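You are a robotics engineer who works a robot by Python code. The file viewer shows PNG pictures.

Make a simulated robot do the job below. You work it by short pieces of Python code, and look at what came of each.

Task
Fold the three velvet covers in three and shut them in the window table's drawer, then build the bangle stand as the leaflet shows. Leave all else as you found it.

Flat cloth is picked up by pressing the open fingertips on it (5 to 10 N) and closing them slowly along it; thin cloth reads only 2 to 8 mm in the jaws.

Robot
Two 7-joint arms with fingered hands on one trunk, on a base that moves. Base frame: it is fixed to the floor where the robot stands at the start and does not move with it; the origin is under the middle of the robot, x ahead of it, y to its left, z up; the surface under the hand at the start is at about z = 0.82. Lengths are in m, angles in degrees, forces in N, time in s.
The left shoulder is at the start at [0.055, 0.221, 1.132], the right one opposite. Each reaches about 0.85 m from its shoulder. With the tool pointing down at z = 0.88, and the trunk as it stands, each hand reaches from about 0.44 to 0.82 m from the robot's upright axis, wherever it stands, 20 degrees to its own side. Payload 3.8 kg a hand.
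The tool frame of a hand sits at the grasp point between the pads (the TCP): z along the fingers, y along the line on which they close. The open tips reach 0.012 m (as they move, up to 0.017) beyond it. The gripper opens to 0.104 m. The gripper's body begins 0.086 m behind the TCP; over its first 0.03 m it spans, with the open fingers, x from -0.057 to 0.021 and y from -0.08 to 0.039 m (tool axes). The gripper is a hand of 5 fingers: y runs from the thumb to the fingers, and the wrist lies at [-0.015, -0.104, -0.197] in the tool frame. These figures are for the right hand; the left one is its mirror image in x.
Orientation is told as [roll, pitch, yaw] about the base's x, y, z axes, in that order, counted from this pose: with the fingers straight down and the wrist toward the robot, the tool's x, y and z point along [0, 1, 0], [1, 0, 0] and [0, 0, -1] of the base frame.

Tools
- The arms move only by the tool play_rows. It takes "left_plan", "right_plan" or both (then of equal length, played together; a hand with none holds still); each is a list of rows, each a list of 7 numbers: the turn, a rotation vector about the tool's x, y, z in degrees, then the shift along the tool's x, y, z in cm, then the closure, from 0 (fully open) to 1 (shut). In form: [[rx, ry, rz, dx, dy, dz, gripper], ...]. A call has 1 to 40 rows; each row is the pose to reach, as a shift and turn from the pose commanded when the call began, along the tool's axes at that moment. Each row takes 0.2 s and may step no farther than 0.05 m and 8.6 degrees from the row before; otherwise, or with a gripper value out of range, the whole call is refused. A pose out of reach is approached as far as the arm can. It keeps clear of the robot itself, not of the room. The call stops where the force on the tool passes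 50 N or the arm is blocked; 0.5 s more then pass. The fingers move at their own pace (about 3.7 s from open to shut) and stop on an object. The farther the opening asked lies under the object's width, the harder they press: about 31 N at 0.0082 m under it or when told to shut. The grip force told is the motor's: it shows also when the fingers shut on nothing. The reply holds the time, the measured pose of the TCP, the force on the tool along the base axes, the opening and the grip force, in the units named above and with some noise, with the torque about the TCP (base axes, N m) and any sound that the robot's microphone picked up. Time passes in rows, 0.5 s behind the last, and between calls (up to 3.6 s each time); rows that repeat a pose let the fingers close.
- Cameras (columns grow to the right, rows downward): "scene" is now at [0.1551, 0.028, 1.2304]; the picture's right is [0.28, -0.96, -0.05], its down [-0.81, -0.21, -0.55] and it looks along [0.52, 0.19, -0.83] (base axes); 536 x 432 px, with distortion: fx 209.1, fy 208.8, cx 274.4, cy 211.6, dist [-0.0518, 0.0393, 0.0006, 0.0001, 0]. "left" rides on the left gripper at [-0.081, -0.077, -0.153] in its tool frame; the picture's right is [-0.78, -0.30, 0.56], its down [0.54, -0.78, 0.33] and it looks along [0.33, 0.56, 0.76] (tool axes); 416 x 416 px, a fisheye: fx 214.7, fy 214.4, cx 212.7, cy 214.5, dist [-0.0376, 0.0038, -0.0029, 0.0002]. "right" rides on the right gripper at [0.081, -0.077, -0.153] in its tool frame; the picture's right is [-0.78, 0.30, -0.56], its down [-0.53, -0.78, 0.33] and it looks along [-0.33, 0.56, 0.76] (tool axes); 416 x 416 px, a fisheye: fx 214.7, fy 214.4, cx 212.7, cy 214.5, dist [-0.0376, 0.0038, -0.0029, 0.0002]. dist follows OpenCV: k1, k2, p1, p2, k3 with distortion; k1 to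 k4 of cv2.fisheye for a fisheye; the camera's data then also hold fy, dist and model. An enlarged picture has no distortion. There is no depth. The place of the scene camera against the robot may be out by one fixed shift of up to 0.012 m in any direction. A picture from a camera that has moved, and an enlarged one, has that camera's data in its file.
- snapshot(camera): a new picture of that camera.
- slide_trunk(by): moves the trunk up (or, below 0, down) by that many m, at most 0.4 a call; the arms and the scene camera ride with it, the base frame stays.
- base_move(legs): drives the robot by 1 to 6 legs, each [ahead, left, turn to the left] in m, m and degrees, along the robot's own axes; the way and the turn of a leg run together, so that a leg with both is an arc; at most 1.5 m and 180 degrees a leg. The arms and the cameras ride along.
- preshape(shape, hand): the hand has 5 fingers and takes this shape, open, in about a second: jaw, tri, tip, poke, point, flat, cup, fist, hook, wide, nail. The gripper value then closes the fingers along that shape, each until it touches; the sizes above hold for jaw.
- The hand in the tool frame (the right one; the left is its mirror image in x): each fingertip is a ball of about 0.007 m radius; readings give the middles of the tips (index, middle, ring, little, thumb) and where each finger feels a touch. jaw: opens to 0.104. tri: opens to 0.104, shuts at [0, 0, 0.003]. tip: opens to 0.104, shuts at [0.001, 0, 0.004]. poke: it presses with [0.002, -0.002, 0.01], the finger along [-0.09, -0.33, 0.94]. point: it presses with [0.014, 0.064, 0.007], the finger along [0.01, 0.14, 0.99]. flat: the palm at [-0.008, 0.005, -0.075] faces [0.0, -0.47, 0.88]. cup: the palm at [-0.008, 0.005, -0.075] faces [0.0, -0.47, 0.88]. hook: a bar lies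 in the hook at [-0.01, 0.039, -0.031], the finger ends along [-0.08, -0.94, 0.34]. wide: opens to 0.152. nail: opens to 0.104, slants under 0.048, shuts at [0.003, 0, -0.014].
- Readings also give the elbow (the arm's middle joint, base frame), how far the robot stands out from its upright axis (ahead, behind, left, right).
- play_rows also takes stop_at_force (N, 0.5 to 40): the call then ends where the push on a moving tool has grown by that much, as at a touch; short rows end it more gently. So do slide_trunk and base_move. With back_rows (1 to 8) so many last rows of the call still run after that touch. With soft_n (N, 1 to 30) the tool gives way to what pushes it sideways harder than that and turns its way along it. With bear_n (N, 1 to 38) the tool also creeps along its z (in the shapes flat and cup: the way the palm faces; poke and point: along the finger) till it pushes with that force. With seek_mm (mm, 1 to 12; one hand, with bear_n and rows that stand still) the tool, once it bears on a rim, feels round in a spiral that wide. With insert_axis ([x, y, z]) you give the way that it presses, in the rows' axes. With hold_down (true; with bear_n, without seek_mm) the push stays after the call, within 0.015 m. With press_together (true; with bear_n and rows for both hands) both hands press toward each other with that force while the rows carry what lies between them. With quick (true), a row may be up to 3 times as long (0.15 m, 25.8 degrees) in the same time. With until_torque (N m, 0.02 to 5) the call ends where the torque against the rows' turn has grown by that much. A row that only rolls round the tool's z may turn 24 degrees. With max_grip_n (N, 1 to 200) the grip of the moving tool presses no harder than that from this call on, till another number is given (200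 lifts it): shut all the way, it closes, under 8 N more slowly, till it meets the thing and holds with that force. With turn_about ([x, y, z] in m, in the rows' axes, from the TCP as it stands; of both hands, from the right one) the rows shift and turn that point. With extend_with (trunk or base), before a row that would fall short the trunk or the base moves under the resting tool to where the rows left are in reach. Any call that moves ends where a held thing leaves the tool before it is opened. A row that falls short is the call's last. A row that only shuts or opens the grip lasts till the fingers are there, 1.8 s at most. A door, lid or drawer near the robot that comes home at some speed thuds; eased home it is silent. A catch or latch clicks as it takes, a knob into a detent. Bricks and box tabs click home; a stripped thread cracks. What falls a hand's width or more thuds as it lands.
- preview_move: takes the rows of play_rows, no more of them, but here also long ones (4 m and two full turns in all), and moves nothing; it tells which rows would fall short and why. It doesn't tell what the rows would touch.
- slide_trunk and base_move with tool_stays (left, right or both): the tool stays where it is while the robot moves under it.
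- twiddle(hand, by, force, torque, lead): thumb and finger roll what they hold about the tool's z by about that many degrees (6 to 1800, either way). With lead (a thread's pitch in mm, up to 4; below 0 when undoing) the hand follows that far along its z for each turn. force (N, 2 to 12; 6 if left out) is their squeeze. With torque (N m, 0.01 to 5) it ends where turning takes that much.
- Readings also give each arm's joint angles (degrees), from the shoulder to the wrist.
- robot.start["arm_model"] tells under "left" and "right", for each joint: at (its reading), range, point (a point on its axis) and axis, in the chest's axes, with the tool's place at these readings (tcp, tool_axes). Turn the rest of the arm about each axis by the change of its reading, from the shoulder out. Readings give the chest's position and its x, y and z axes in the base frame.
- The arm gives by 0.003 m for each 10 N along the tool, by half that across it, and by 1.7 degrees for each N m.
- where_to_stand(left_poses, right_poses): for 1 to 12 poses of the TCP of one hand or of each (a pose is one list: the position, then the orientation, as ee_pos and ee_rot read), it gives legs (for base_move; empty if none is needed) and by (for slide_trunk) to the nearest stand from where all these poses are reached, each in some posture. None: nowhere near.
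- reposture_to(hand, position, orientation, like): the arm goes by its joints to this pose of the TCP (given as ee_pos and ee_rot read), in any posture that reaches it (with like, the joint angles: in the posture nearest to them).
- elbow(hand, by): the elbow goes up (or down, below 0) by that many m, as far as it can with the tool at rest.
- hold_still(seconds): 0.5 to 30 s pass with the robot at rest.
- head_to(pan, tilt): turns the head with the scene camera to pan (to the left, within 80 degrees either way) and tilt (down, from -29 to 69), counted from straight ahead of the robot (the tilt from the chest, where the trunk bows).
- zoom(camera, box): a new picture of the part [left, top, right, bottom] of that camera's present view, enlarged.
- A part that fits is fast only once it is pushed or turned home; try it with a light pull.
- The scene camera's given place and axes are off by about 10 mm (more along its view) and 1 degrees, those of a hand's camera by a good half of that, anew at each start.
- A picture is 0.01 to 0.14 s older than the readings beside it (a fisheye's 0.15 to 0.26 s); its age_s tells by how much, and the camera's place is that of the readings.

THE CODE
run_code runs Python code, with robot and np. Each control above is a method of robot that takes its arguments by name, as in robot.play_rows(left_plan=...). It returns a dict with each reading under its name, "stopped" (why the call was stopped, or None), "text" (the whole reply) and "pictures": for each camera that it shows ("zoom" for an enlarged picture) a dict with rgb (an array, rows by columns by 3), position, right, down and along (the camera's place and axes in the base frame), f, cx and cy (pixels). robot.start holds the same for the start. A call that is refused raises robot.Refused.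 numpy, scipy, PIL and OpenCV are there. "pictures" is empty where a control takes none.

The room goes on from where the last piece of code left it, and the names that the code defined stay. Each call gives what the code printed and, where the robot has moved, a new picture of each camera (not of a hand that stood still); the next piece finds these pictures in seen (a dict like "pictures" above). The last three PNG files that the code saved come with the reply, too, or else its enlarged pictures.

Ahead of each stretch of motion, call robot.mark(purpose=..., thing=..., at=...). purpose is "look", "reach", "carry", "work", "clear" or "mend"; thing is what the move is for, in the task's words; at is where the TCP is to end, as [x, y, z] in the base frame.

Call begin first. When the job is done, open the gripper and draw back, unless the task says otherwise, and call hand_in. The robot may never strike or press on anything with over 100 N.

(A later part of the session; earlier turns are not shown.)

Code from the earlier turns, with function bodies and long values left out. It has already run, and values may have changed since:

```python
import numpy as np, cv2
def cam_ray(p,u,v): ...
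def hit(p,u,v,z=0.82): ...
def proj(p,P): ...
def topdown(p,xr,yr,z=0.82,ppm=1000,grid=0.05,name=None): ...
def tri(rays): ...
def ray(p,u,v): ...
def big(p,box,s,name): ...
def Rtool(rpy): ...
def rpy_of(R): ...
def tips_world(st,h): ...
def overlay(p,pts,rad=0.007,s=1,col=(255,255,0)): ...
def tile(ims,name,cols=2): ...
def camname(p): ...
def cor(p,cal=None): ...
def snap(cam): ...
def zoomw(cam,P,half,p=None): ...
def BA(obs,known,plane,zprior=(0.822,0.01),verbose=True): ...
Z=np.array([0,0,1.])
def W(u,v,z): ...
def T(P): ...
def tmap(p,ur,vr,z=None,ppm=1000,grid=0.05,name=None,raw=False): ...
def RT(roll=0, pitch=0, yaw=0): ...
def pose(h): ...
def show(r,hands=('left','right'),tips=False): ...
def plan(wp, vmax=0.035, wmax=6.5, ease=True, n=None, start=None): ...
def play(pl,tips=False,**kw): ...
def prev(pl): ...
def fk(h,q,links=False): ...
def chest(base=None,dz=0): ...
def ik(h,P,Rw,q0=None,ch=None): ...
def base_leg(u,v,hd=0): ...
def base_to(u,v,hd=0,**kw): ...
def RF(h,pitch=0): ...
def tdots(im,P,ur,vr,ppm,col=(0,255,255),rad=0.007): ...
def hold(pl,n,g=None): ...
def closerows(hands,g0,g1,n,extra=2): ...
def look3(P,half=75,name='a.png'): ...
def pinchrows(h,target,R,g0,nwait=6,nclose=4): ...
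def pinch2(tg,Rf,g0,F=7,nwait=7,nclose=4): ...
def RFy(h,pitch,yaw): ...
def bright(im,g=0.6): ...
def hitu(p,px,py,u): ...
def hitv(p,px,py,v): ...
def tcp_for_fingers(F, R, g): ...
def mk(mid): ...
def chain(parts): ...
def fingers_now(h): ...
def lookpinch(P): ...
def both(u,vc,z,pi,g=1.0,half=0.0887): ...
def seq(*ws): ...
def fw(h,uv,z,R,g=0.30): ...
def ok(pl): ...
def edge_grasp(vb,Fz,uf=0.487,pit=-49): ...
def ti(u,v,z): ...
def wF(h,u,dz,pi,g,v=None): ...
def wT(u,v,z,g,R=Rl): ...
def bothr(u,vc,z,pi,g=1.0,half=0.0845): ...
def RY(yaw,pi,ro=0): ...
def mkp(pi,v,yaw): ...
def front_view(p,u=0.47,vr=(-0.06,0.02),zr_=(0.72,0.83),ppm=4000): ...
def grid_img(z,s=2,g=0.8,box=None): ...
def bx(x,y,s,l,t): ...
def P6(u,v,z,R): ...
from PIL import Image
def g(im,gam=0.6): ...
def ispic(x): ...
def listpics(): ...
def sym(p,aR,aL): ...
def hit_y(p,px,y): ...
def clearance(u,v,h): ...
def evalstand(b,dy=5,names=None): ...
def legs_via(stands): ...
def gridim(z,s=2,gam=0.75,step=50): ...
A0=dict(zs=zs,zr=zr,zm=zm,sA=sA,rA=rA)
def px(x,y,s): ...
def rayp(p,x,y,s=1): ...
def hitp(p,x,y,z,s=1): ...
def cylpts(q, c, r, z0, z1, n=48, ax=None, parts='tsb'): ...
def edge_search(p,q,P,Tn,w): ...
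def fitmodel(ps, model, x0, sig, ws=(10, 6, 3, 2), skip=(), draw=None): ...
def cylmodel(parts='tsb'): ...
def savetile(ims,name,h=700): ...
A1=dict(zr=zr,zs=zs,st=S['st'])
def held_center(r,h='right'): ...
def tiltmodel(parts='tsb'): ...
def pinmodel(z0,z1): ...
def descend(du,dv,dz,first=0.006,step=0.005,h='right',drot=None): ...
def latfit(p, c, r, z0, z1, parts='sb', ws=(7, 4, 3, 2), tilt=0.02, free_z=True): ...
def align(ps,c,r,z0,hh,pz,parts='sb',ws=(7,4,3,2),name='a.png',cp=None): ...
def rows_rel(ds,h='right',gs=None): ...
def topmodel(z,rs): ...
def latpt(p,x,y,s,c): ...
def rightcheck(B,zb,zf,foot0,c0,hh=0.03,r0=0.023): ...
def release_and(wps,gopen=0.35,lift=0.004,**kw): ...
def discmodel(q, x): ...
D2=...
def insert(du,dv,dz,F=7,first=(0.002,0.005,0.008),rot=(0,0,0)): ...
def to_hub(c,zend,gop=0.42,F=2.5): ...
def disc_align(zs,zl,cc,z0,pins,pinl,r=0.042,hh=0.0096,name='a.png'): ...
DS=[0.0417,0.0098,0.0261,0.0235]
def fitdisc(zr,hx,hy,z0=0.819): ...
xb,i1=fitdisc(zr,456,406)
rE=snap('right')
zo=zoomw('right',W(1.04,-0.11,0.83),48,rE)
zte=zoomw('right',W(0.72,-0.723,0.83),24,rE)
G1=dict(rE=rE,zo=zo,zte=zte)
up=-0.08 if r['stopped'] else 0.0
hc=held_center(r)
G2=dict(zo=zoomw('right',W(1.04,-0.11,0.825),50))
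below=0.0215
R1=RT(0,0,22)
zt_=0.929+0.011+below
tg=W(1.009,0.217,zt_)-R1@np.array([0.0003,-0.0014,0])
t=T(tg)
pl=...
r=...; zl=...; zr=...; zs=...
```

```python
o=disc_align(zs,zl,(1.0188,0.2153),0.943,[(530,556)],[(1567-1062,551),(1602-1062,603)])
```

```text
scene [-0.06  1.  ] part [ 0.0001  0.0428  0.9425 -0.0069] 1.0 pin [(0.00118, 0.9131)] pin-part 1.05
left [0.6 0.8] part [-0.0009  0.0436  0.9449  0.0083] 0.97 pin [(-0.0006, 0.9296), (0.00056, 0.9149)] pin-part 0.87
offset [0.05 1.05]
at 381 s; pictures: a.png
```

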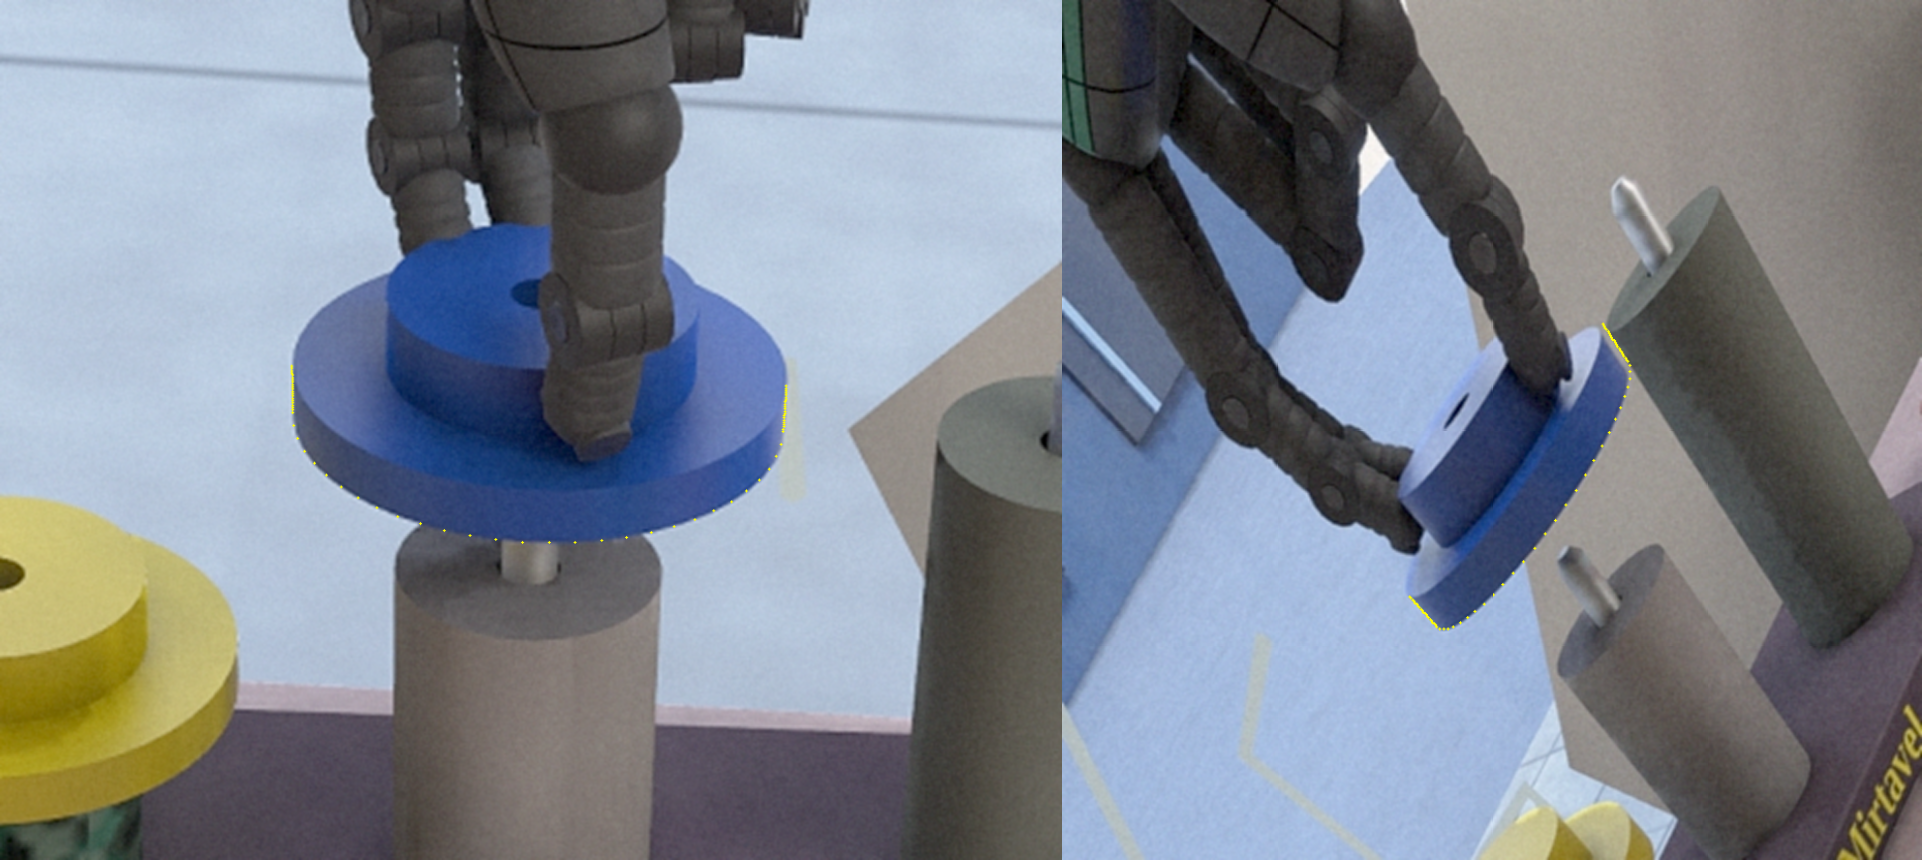

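```python
r=insert(-0.0006,0.001,0.036,F=6)
c=W(1.0188,0.2153,0.92)
zs=zoomw('scene',c,34); zl=zoomw('left',c,36)
savetile([gridim(zs),gridim(zl)],'a.png')
```

```text
preview 9 rows: every row is in reach
t 384.0 stopped: stopped in row 9 (right hand): the force on the tool changed by as much as was asked; the commanded pose now lies on the row's line, as far along as the tool got
  right uvz [1.0122 0.2188 0.9316] rpy [ 0.2 -0.5 21.6] F [-0.6, 0.1, 1.7] w 0.0434 g 16.6 q [52.7, 61.3, -37.5, 73.9, 51.2, -63.0, 27.9]
    tips [[0.0097, 0.0278, 0.0036], [-0.0082, 0.0277, 0.0045], [-0.0256, -0.0037, -0.0655], [-0.0367, -0.0055, -0.0701], [0.0007, -0.0333, 0.0026]]
  > right_touch: [[0.0069, 0.0227, 0.0039], [-0.0081, 0.024, 0.0049], -, -, [0.0005, -0.0284, 0.0021]]
  > right joints allow a turn about the tool's z of: [90.0, -60.0]
  > stops so far: 1
  > stopped in row 9 (right hand): the force on the tool changed by as much as was asked; the commanded pose now lies on the row's line, as far along as the tool got
at 384 s; pictures: scene, right, a.png
```

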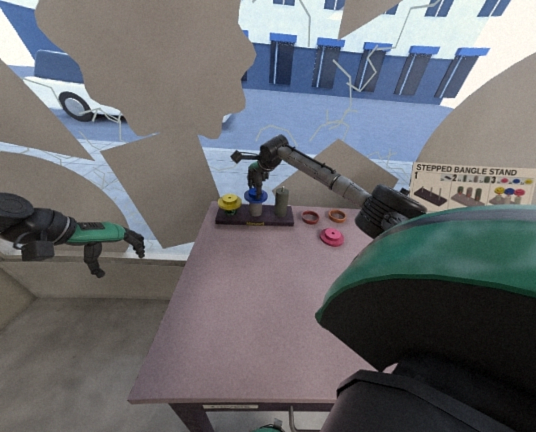

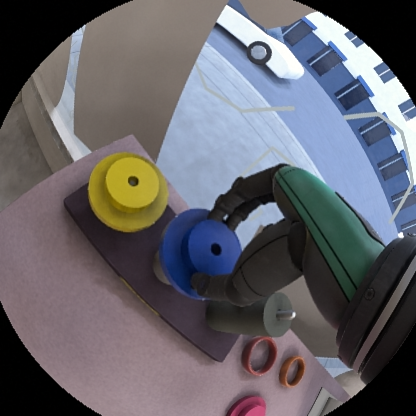

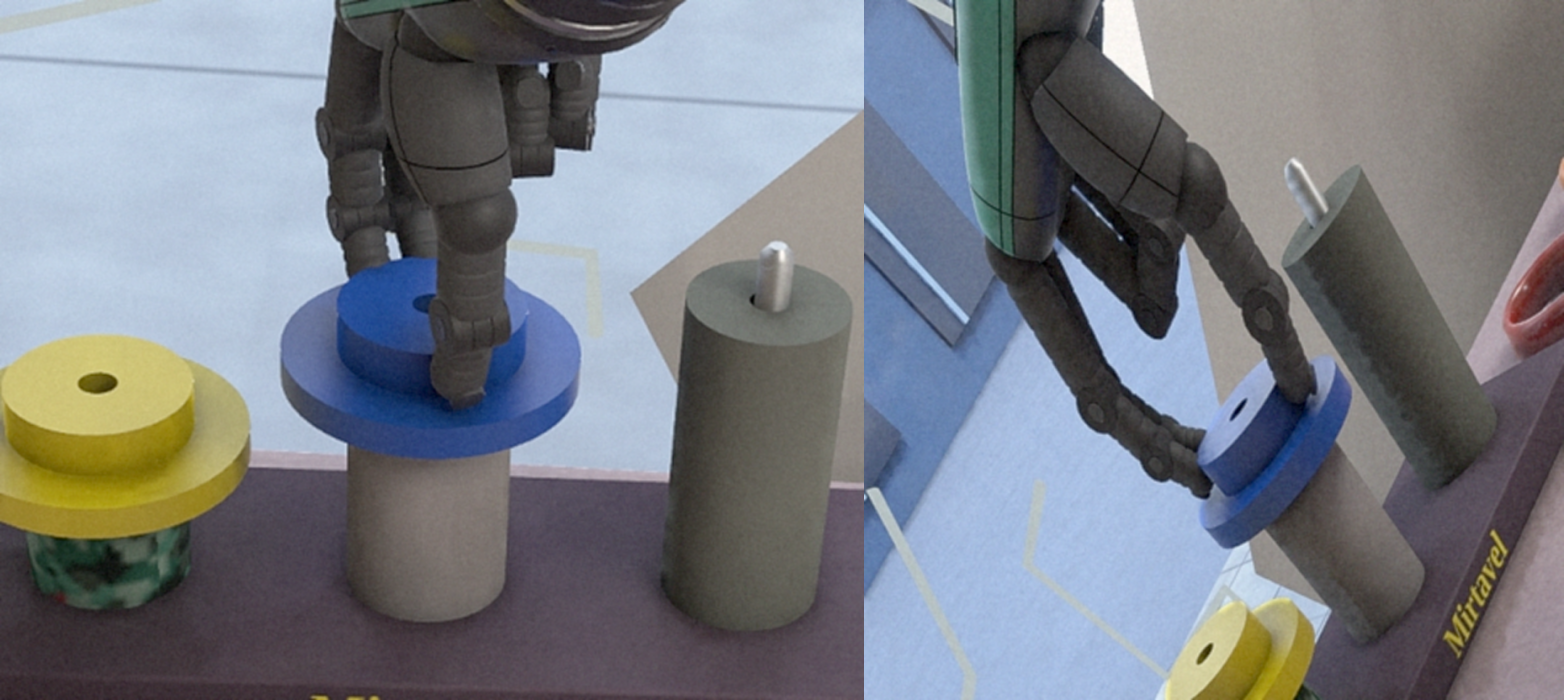

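```python
P0,R0=pose('right'); t0=T(P0)
robot.mark(purpose='clear',thing='blue disc on its pin',at=W(t0[0],t0[1],0.96).tolist())
r=play({'right_plan':[[0,0,0,0,0,-0.15,1.0],[0,0,0,0,0,-0.15,0.33]]})
tg=W(0.905,-0.065,0.863)
wp={'right':[(W(t0[0]-0.002,t0[1],0.958),R0,0.3),(W(0.955,0.195,0.98),RT(0,0,19),0.28),(W(0.905,0.05,0.94),RT(0,0,9),0.25),(W(0.904,-0.058,0.884),RT(0,0,2),0.25),(tg,RT(0,0,2),0.25)]}
pl=plan(wp,vmax=0.038,wmax=7.5)
if r['right_grip_width']>0.058 and ok(pl):
    robot.mark(purpose='reach',thing='pink disc',at=W(0.905,-0.065,0.84).tolist())
    r=play(pl,tips=True)
    zr=zoomw('right',W(0.905,-0.065,0.835),60)
    hp=proj(cor(zr),W(0.905,-0.065,0.841))[0]
    dark=cv2.GaussianBlur(zr['rgb'].astype(np.float32).sum(2),(0,0),5); yy,xx=np.mgrid[:416,:416]; dark[np.hypot(xx-hp[0],yy-hp[1])>45]=1e9
    hy,hx=np.unravel_index(dark.argmin(),dark.shape); print(hx*2,hy*2)
    xk,i1=fitdisc(zr,hx*2,hy*2,0.818); savetile(i1,'a.png',832)
```

```text
t 385.7 stopped: None
  right uvz [1.0123 0.2188 0.932 ] rpy [ 0.2  0.1 21.6] F [-0.4, 0.2, -0.2] w 0.0696 g 0.0 q [53.0, 61.1, -37.4, 73.5, 51.6, -63.5, 27.5]
  > right joints allow a turn about the tool's z of: [90.0, -60.0]
  > stops so far: 1
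preview 13 rows: every row is in reach
t 389.0 stopped: None
  right uvz [ 0.9054 -0.066   0.8635] rpy [-0.   0.1  2. ] F [-0.1, 0.0, -0.3] w 0.0773 g 0.1 q [35.7, 113.9, -72.4, 103.6, 55.3, -22.8, 72.5]
    tips [[0.0088, 0.0461, 0.0044], [-0.0079, 0.046, 0.0038], [-0.0246, -0.0065, -0.055], [-0.0367, -0.0077, -0.0603], [0.0, -0.0469, 0.0032]]
  > right joints allow a turn about the tool's z of: [160.0, -10.0]
  > stops so far: 1
450 344
disc [ 0.9082 -0.0633  0.8178] 0.97
at 389 s; pictures: scene, right, a.png
```

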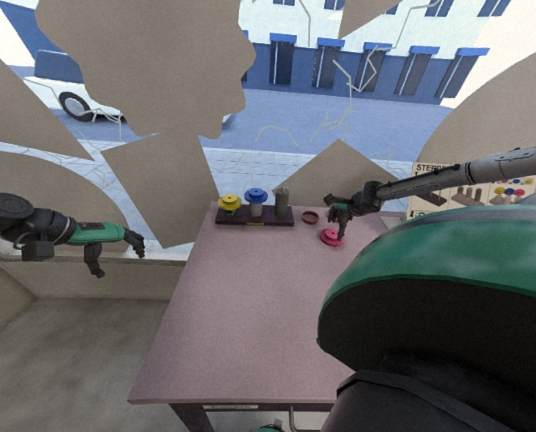

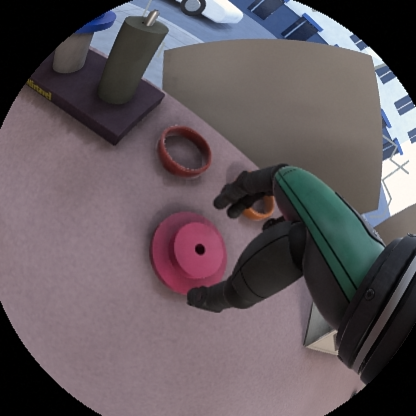

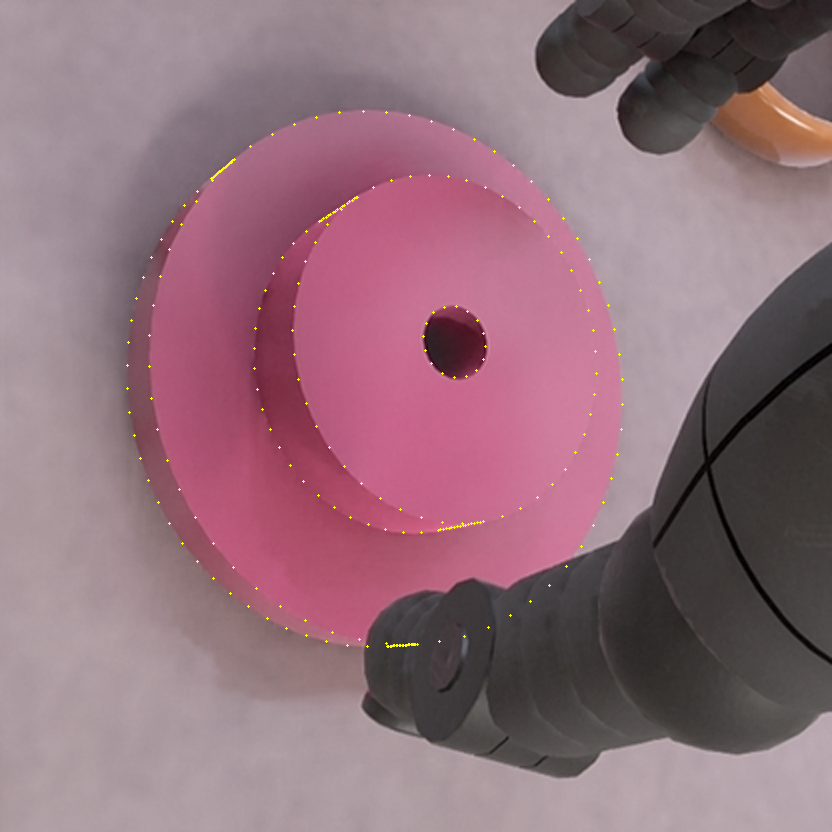

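```python
G3=dict(zred=zoomw('right',W(1.024,0.003,0.826),42))
r=to_hub((xk[0],xk[1]),0.8405,gop=0.38)
up=-0.08 if r['stopped'] else 0.0
r=play({'right_plan':[[0,0,0,0,0,up,1.0]]*4},tips=True,max_grip_n=16)
hc=held_center(r); print(hc)
if r['right_grasp_force']>10 and hc is not None and np.ndim(hc)==1 and abs(hc[2]-0.026)<0.002:
    below=0.0215; R1=RT(0,0,15); zt_=0.958+0.011+below
    tg=W(1.014,0.1225,zt_)-R1@np.array([0.0,hc[1],0]); t=T(tg)
    pl=plan({'right':[(W(0.912,-0.056,0.88),RT(0,0,3),1.0),(W(0.955,0.02,0.985),RT(0,0,9),1.0),(W(t[0]-0.003,t[1]-0.005,zt_+0.02),R1,1.0),(W(t[0],t[1],zt_+0.008),R1,1.0),(tg,R1,1.0)]},vmax=0.032,wmax=7)
    if ok(pl):
        robot.mark(purpose='carry',thing='pink disc onto the tall pin',at=W(t[0],t[1],0.939+below).tolist())
        r=play(pl,tips=True); print(held_center(r))
        c=W(1.0218,0.1197,0.965)
        zs=zoomw('scene',c,26); zl=zoomw('left',c,27)
        F3=dict(zs=zs,zl=zl,st=r)
        savetile([gridim(zs),gridim(zl)],'a.png',860)
```

```text
preview 9 rows: every row is in reach
t 391.2 stopped: None
  right uvz [ 0.9082 -0.0634  0.8403] rpy [-0.   0.1  2. ] F [-0.3, 0.2, -0.1] w 0.0651 g 0.0 q [36.7, 110.1, -74.4, 101.2, 50.2, -22.9, 76.2]
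    tips [[0.0092, 0.0398, 0.0041], [-0.0084, 0.0391, 0.0041], [-0.0246, -0.0065, -0.055], [-0.0372, -0.0083, -0.0617], [0.0003, -0.0408, 0.0032]]
  > right joints allow a turn about the tool's z of: [170.0, -10.0]
  > stops so far: 1
t 393.2 stopped: None
  right uvz [ 0.9082 -0.0634  0.8403] rpy [-0.1  0.1  2. ] F [-0.8, 0.3, 0.0] w 0.0444 g 15.9 q [36.7, 110.1, -74.5, 101.3, 50.1, -22.9, 76.3]
    tips [[0.0089, 0.029, 0.0039], [-0.0073, 0.0297, 0.0039], [-0.0245, -0.0073, -0.0632], [-0.036, -0.0078, -0.0687], [0.0007, -0.0314, 0.0034]]
  > left_mean force: [0.07, -0.14, -0.27]
  > right_mean force: [-0.5, 0.19, -0.15]
  > right_touch: [[0.0084, 0.0258, 0.0043], [-0.007, 0.0253, 0.0048], -, -, [0.0009, -0.0272, 0.0023]]
  > right joints allow a turn about the tool's z of: [170.0, -10.0]
  > stops so far: 1
[ 0.0015 -0.0003  0.0269]
preview 12 rows: every row is in reach
t 396.1 stopped: None
  right uvz [1.0137 0.1227 0.9908] rpy [-0.2 -0.1 15.1] F [-0.5, 0.1, -0.9] w 0.0444 g 15.7 q [40.7, 73.4, -21.4, 81.0, 57.1, -69.0, 27.7]
    tips [[0.0089, 0.029, 0.0039], [-0.0073, 0.0297, 0.0039], [-0.0257, -0.0053, -0.0653], [-0.0371, -0.0052, -0.0698], [0.0007, -0.0314, 0.0034]]
  > right_touch: [[0.008, 0.0247, 0.0043], [-0.0075, 0.0246, 0.0037], -, -, [0.0004, -0.027, 0.0031]]
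  > right joints allow a turn about the tool's z of: [100.0, -70.0]
  > stops so far: 1
[ 0.0004 -0.0006  0.0264]
at 396 s; pictures: scene, right, a.png
```

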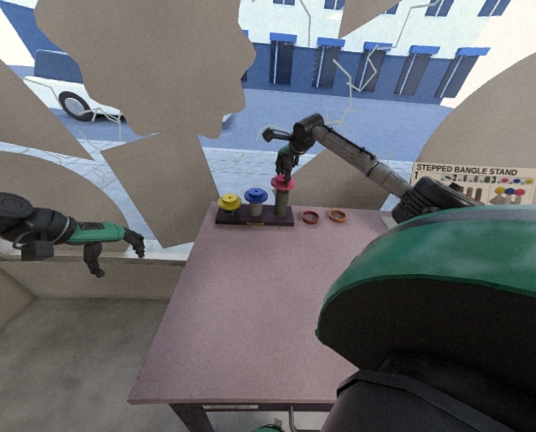

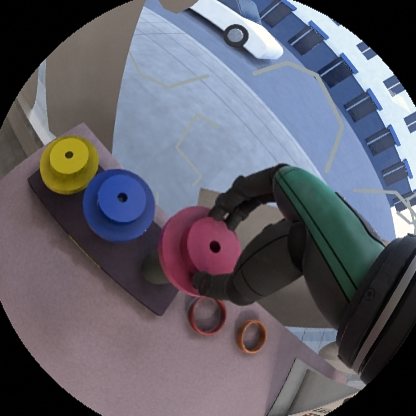

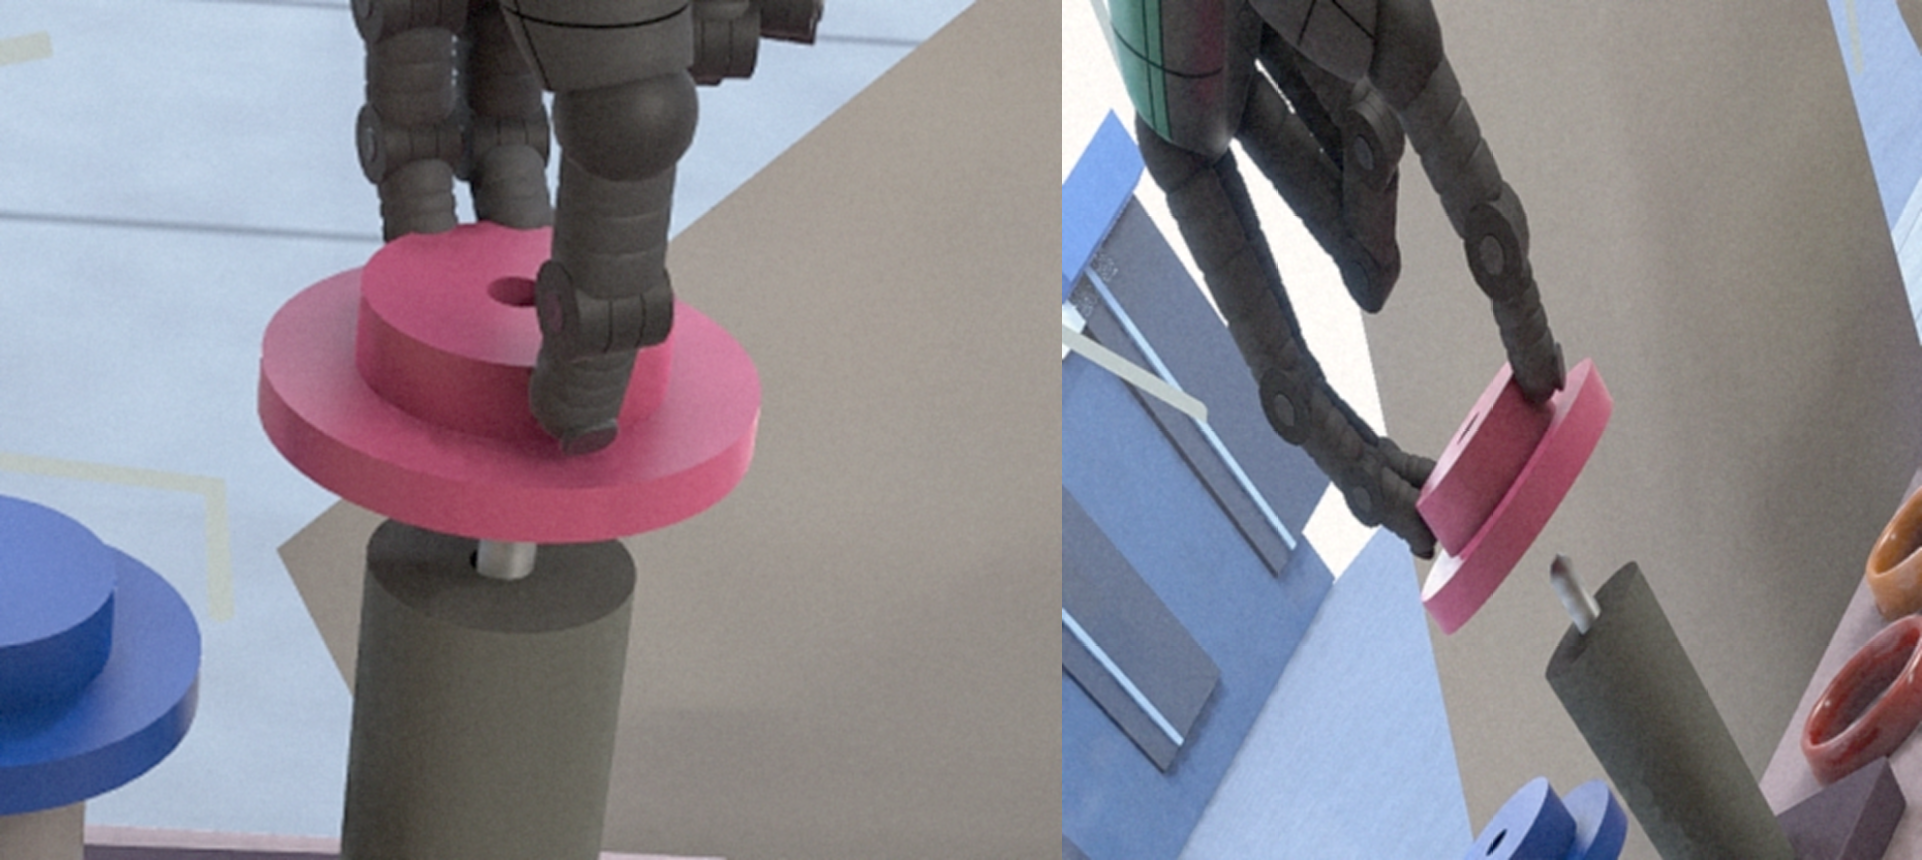

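```python
o=disc_align(zs,zl,(1.0218,0.1197),0.972,[(507,553)],[(1558-1062,560),(1586-1062,610)])
```

```text
scene [0.09 1.  ] part [ 0.0033  0.043   0.9702 -0.0053] 1.0 pin [(0.00066, 0.9433)] pin-part -2.68
left [0.69 0.72] part [ 0.0034  0.0445  0.9726 -0.0134] 0.9 pin [(-0.00086, 0.9589), (-0.00023, 0.9446)] pin-part -3.92
offset [-3.15 -2.41]
at 396 s; pictures: a.png
```

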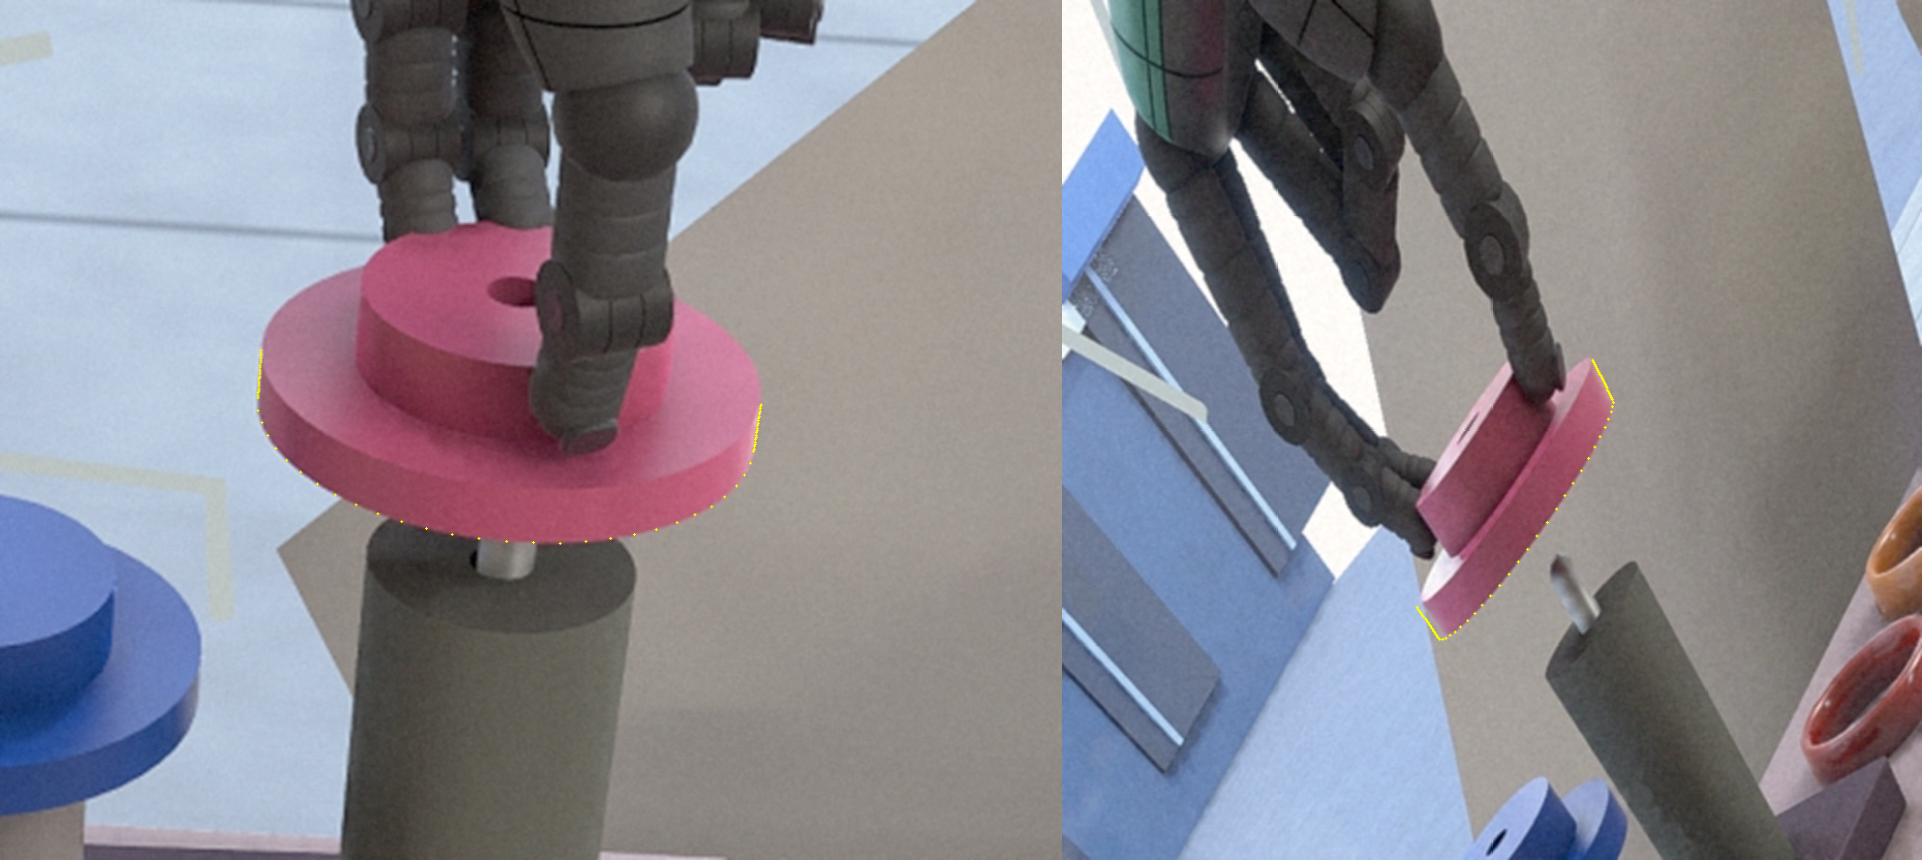

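```python
xs,i1,im1,L=latfit(zl,(1.0218+0.69*0.0018,0.1197+0.72*0.0018),0.0428,0.9726,0.9822,'sb',ws=(3,2,2),tilt=0.02); print(np.round(xs,4),i1)
bl=-0.00055-(0.0018+xs[0]); o=np.linalg.solve(np.array([[0.09,1],[0.69,0.72]]),[-0.00268,bl]); print(o*1000)
if abs(xs[1]-0.0428)<0.0007:
    r=insert(o[0],o[1],0.036,F=6)
    c=W(1.0218,0.1197,0.945)
    zs=zoomw('scene',c,34); zl2=zoomw('left',c,36)
    savetile([gridim(zs),gridim(zl2)],'a.png')
else: savetile([im1],'a.png',832)
```

```text
[ 0.0001  0.043   0.9723 -0.0053] 0.94
[-0.8007 -2.6079]
preview 9 rows: every row is in reach
t 398.6 stopped: stopped in row 9 (right hand): the force on the tool changed by as much as was asked; the commanded pose now lies on the row's line, as far along as the tool got
  right uvz [1.0131 0.1204 0.9615] rpy [-0.2 -0.1 15.1] F [0.0, 0.4, -0.1] w 0.0437 g 15.8 q [36.3, 73.8, -21.5, 81.0, 57.3, -64.6, 29.1]
    tips [[0.0089, 0.029, 0.0039], [-0.0073, 0.0297, 0.0039], [-0.0253, -0.0038, -0.0653], [-0.0371, -0.0052, -0.0698], [0.0007, -0.0314, 0.0034]]
  > right_touch: [[0.0081, 0.025, 0.0043], [-0.007, 0.025, 0.0041], -, -, [0.0006, -0.0274, 0.0035]]
  > right joints allow a turn about the tool's z of: [100.0, -70.0]
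  > stops so far: 1
  > stopped in row 9 (right hand): the force on the tool changed by as much as was asked; the commanded pose now lies on the row's line, as far along as the tool got
at 399 s; pictures: scene, right, a.png
```

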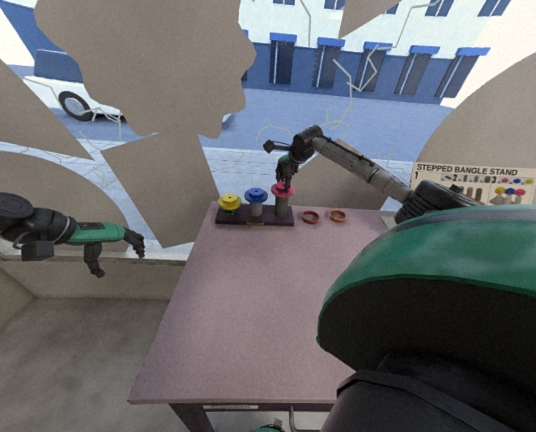

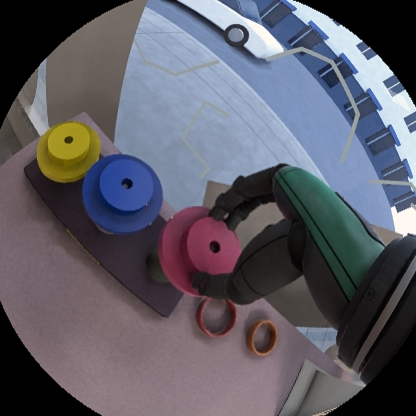

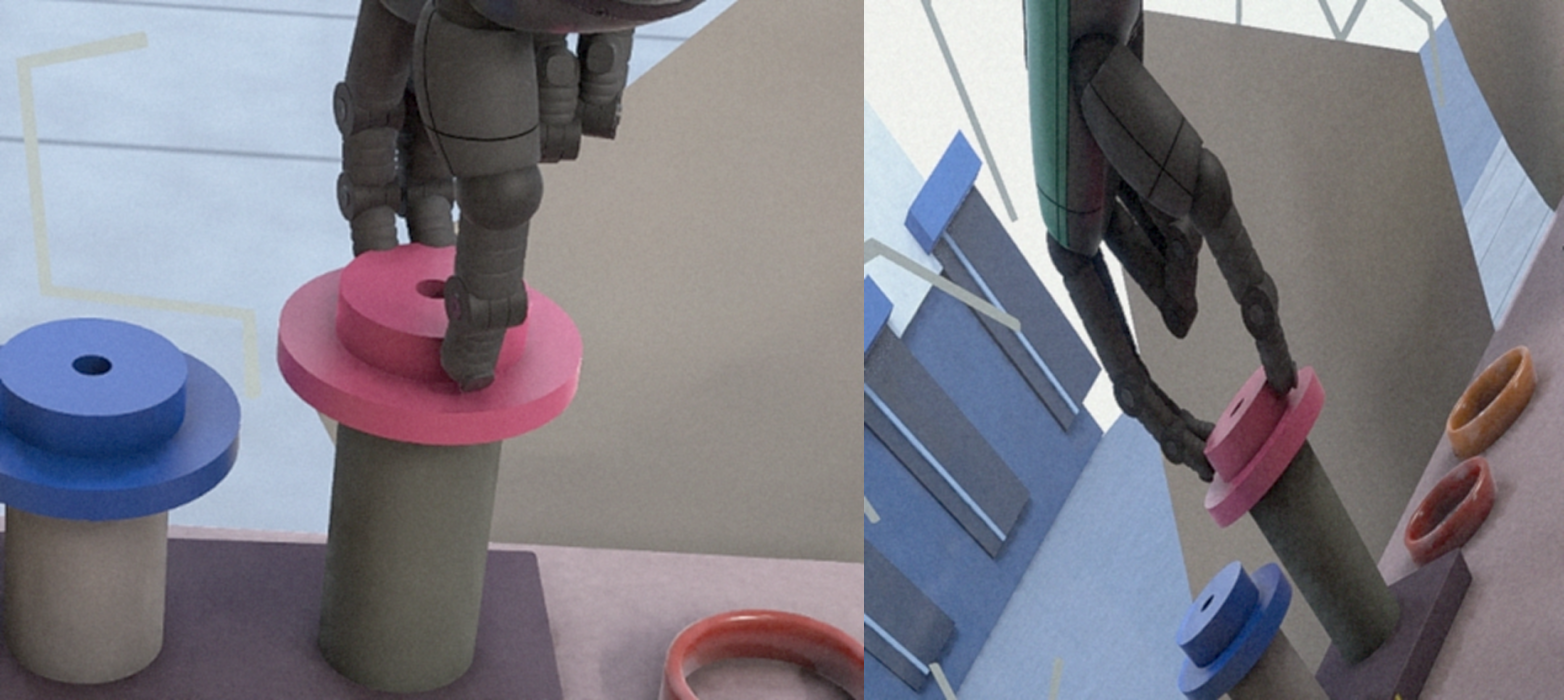

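```python
def ringmodel(q,x):
    # u,v,z0,mid radius,half wall,height
    C=W(x[0],x[1],x[2]); cam=np.array(q['position']); d=cam-C; d[2]=0; e1=d/np.linalg.norm(d); e2=np.cross(Z,e1)
    P=[];Tn=[];lab=[]
    for a in np.linspace(-np.pi,np.pi,60,endpoint=False)+0.05:
        e=np.cos(a)*e1+np.sin(a)*e2; t=np.cross(Z,e); near=np.cos(a)>0.15
        for sg in (1,-1):
            top=(not near) if sg==1 else near
            c=C+x[3]*e+Z*((x[5]-x[4]) if top else x[4]); n=np.cross(t,cam-c); n/=np.linalg.norm(n)
            if n@e<0: n=-n
            P.append(c+sg*x[4]*n); Tn.append(t); lab.append('o' if sg==1 else 'i')
    return np.array(P),np.array(Tn),np.array(lab)
c=hitp(G1['zo'],1365-832,555,0.824,2); print(c)
xo,inl,i1=fitmodel([G1['zo'],G2['zo']],ringmodel,[c[0],c[1],0.8162,0.031,0.003,0.016],[.01,.01,1e-5,.003,.001,.003],ws=(14,8,4,2,2)); print('orange',np.round(xo,4),inl)
xr,inl,i2=fitmodel([G3['zred']],ringmodel,[1.025,0.003,0.8185,*xo[3:]],[.01,.01,1e-5,.002,1e-5,1e-5],ws=(25,16,8,4,2)); print('red',np.round(xr,4),inl)
savetile(i1+i2,'a.png',640)
```

```text
[ 1.0294 -0.1154  0.824 ]
orange [ 1.0305 -0.1153  0.8162  0.032   0.0026  0.0179] 0.7
red [ 1.032  -0.0008  0.8185  0.0346  0.0026  0.0179] 0.64
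at 399 s; pictures: a.png
```

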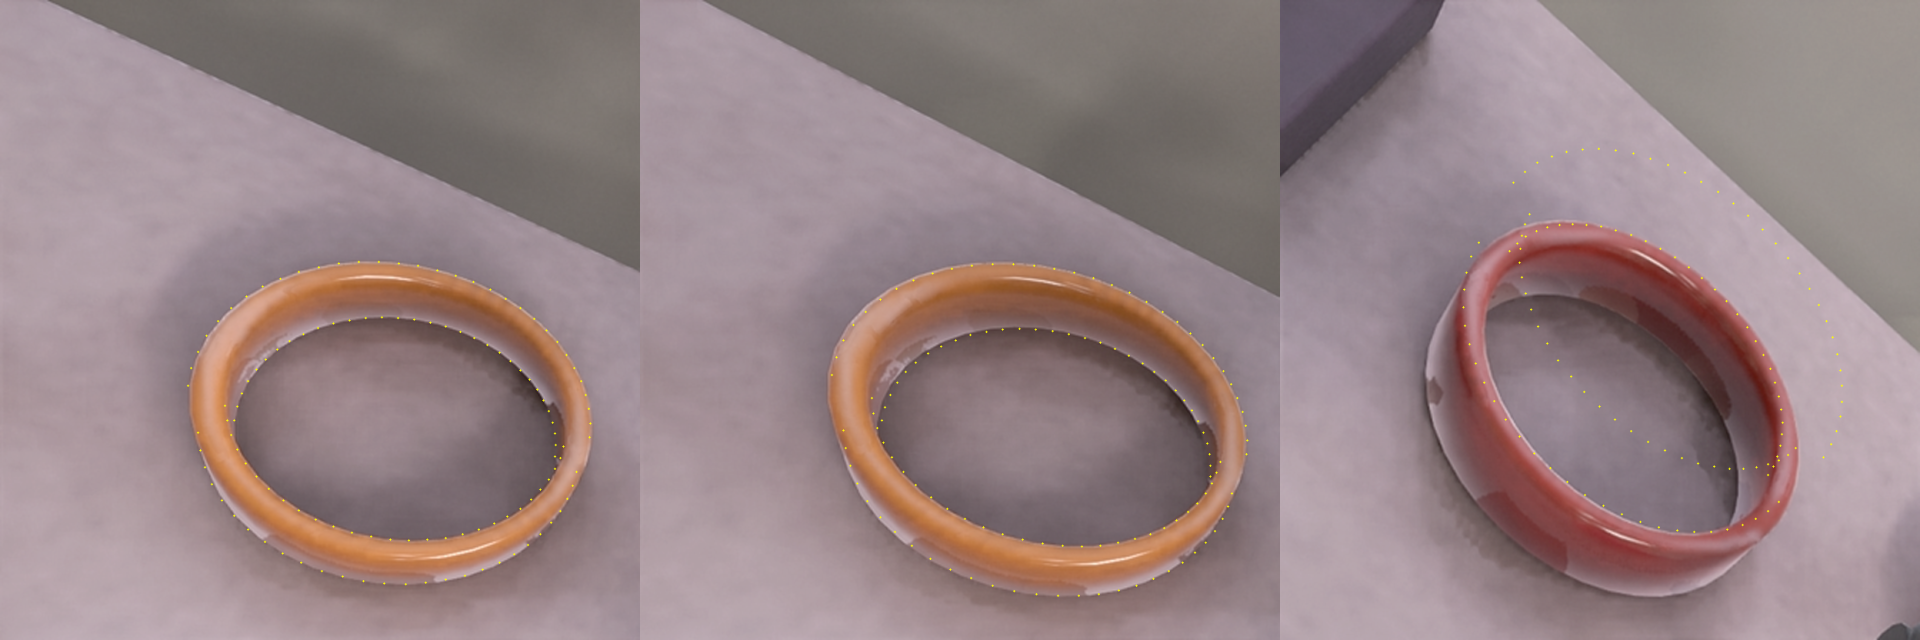

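```python
c=hitp(G3['zred'],432,526,0.8275,2); print(c)
xr,inl,i2=fitmodel([G3['zred']],ringmodel,[c[0],c[1],0.8185,*xo[3:]],[.01,.01,1e-5,.002,1e-5,1e-5],ws=(8,4,2,2)); print('red',np.round(xr,4),inl)
X,e=tri([rayp(A0['zs'],732,191,2),rayp(A0['zr'],812,665,2.5),rayp(A1['zp'],293,772,2.5),rayp(A1['zl'],523,772,2.5)]); print('decal corner',T(X),np.round(e,4))
print('rear edge',hitp(G1['zo'],61,0,0.8162,2),hitp(G1['zo'],830,352,0.8162,2))
print('stand corner',hitp(D2['zr'],347,716,0.841,2),hitp(D2['zr'],520,460,0.841,2))
savetile(i2,'a.png',640)
```

```text
[1.01   0.0001 0.8275]
red [ 1.0106 -0.0018  0.8185  0.0317  0.0026  0.0179] 0.86
decal corner [1.1881 0.1546 0.8396] [0.0053 0.0052 0.0065 0.0062]
rear edge [ 1.1011 -0.0234  0.8162] [ 1.1009 -0.1482  0.8162]
stand corner [0.9691 0.0724 0.841 ] [1.0395 0.0753 0.841 ]
at 399 s; pictures: a.png
```

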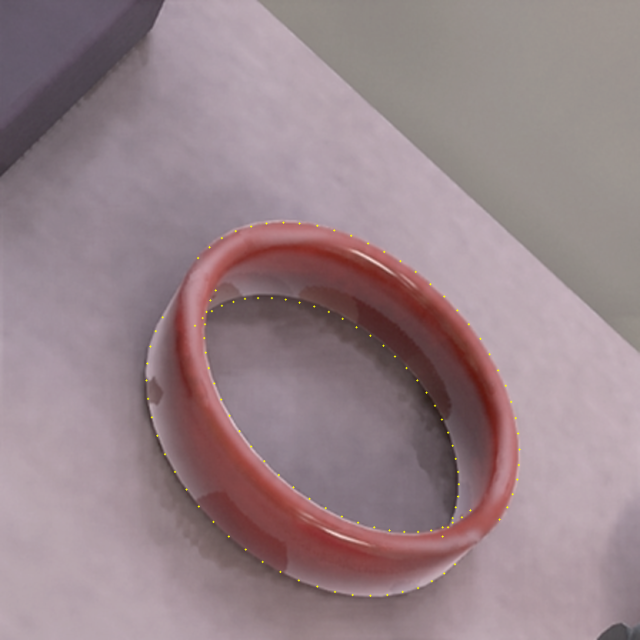

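```python
RS=list(xo[3:])
def fitring(zr,c,z0=0.818,ws=(12,7,4,2,2),skip=()):
    x,inl,im=fitmodel([zr],ringmodel,[c[0],c[1],z0,*RS],[.01,.01,.004,1e-5,1e-5,1e-5],ws=ws,skip=skip); print('ring',np.round(x[:3],4),inl); return x,im
P0,R0=pose('right'); t0=T(P0)
robot.mark(purpose='clear',thing='pink disc on its pin',at=W(t0[0],t0[1],0.99).tolist())
r=play({'right_plan':[[0,0,0,0,0,-0.1,1.0],[0,0,0,0,0,-0.1,0.33]]})
tg=W(1.011,-0.002,0.856)
wp={'right':[(W(t0[0]-0.001,t0[1]-0.002,0.987),R0,0.3),(W(1.005,0.06,0.992),RT(0,0,12),0.25),(W(1.008,0.002,0.94),RT(0,0,8),0.18),(W(1.011,-0.002,0.885),RT(0,0,8),0.14),(tg,RT(0,0,8),0.14)]}
pl=plan(wp,vmax=0.03,wmax=7.5)
if r['right_grip_width']>0.058 and ok(pl):
    robot.mark(purpose='reach',thing='red ring',at=W(1.011,-0.002,0.832).tolist())
    r=play(pl,tips=True)
    zr=zoomw('right',W(1.011,-0.002,0.827),55)
    xr,i1=fitring(zr,(1.011,-0.002)); savetile(i1,'a.png',832)
```

```text
t 400.5 stopped: None
  right uvz [1.0125 0.1202 0.9614] rpy [-0.2 -0.1 15.1] F [-0.5, 0.3, -0.6] w 0.0711 g 0.1 q [36.0, 74.0, -21.5, 81.2, 57.3, -64.5, 29.3]
  > right joints allow a turn about the tool's z of: [100.0, -70.0]
  > stops so far: 1
preview 11 rows: every row is in reach
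t 403.1 stopped: None
  right uvz [ 1.0112 -0.0022  0.8551] rpy [ 0.2 -0.1  8.2] F [-0.3, 0.1, -0.4] w 0.0903 g 0.1 q [17.7, 90.1, -35.8, 76.5, 73.2, -33.9, 36.6]
    tips [[0.0093, 0.0513, 0.0042], [-0.0082, 0.0506, 0.0035], [-0.0246, -0.0072, -0.0554], [-0.0361, -0.0088, -0.0616], [0.0004, -0.0538, 0.0032]]
  > right joints allow a turn about the tool's z of: [100.0, -10.0]
  > stops so far: 1
ring [1.0136 0.0002 0.813 ] 0.93
at 403 s; pictures: scene, right, a.png
```

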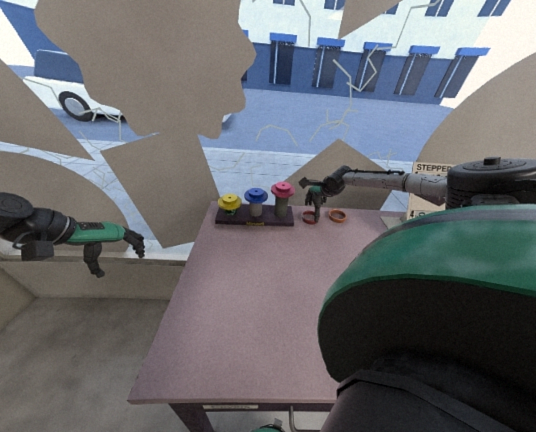

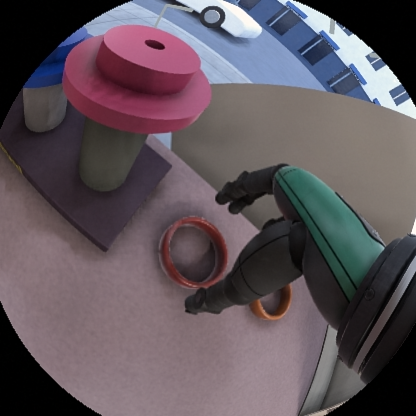

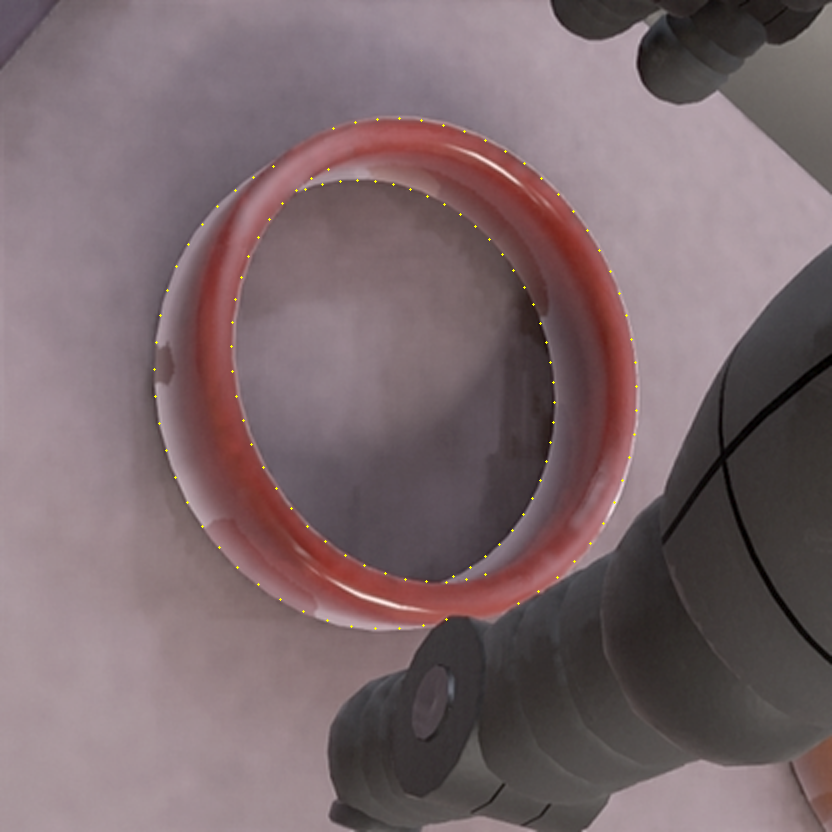

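```python
r=to_hub((1.0125,0.001),0.824,gop=0.17)
ztouch=T(pose('right')[0])[2]
up=-0.15 if (r['stopped'] or r['right_contact_force'][2]>0.8) else 0.0
r=play({'right_plan':[[0,0,0,0,0,up,0.2]]+[[0,0,0,0,0,up,1.0]]*2},tips=True,max_grip_n=10)
hc=held_center(r); print(hc)
zr=zoomw('right',W(1.012,0.0,0.826),55)
xr,i1=fitring(zr,(1.0125,0.001),0.815); savetile(i1,'a.png',832)
```

```text
preview 11 rows: every row is in reach
t 406.1 stopped: stopped in row 11 (right hand): the force on the tool changed by as much as was asked; the commanded pose now lies on the row's line, as far along as the tool got
  right uvz [1.0126 0.0019 0.8266] rpy [ 0.1 -0.2  8.3] F [-0.3, 0.3, 0.8] w 0.0868 g 0.1 q [18.1, 85.0, -35.5, 73.4, 68.9, -33.4, 36.6]
    tips [[0.0093, 0.0501, 0.0035], [-0.0091, 0.0503, 0.0039], [-0.0246, -0.0072, -0.0554], [-0.0361, -0.0088, -0.0616], [0.0008, -0.0515, 0.0027]]
  > right_touch: [-, [-0.0131, 0.0524, 0.0117], -, -, [-0.0002, -0.0506, 0.0103]]
  > right joints allow a turn about the tool's z of: [100.0, -10.0]
  > stops so far: 1
  > stopped in row 11 (right hand): the force on the tool changed by as much as was asked; the commanded pose now lies on the row's line, as far along as the tool got
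t 406.9 stopped: stopped in row 2 (right hand): the held thing left the tool; the commanded pose is now the measured one
  right uvz [1.0127 0.0019 0.8283] rpy [ 0.2 -0.1  8.3] F [-0.6, 0.2, -0.2] w 0.0728 g 10.5 q [18.2, 85.2, -35.4, 73.5, 69.2, -33.6, 36.4]
    tips [[0.0084, 0.0428, 0.0048], [-0.009, 0.0432, 0.0042], [-0.0252, -0.0073, -0.0601], [-0.0365, -0.0072, -0.0659], [-0.0001, -0.0369, 0.0043]]
  > right_touch: [[0.0068, 0.0375, 0.0049], [-0.0068, 0.0376, 0.0038], -, -, [-0.0009, -0.0324, 0.0047]]
  > right joints allow a turn about the tool's z of: [100.0, -10.0]
  > stops so far: 1
  > stopped in row 2 (right hand): the held thing left the tool; the commanded pose is now the measured one
[-0.0003  0.0029  0.0353]
ring [1.0143 0.0001 0.8158] 0.64
at 407 s; pictures: scene, right, a.png
```

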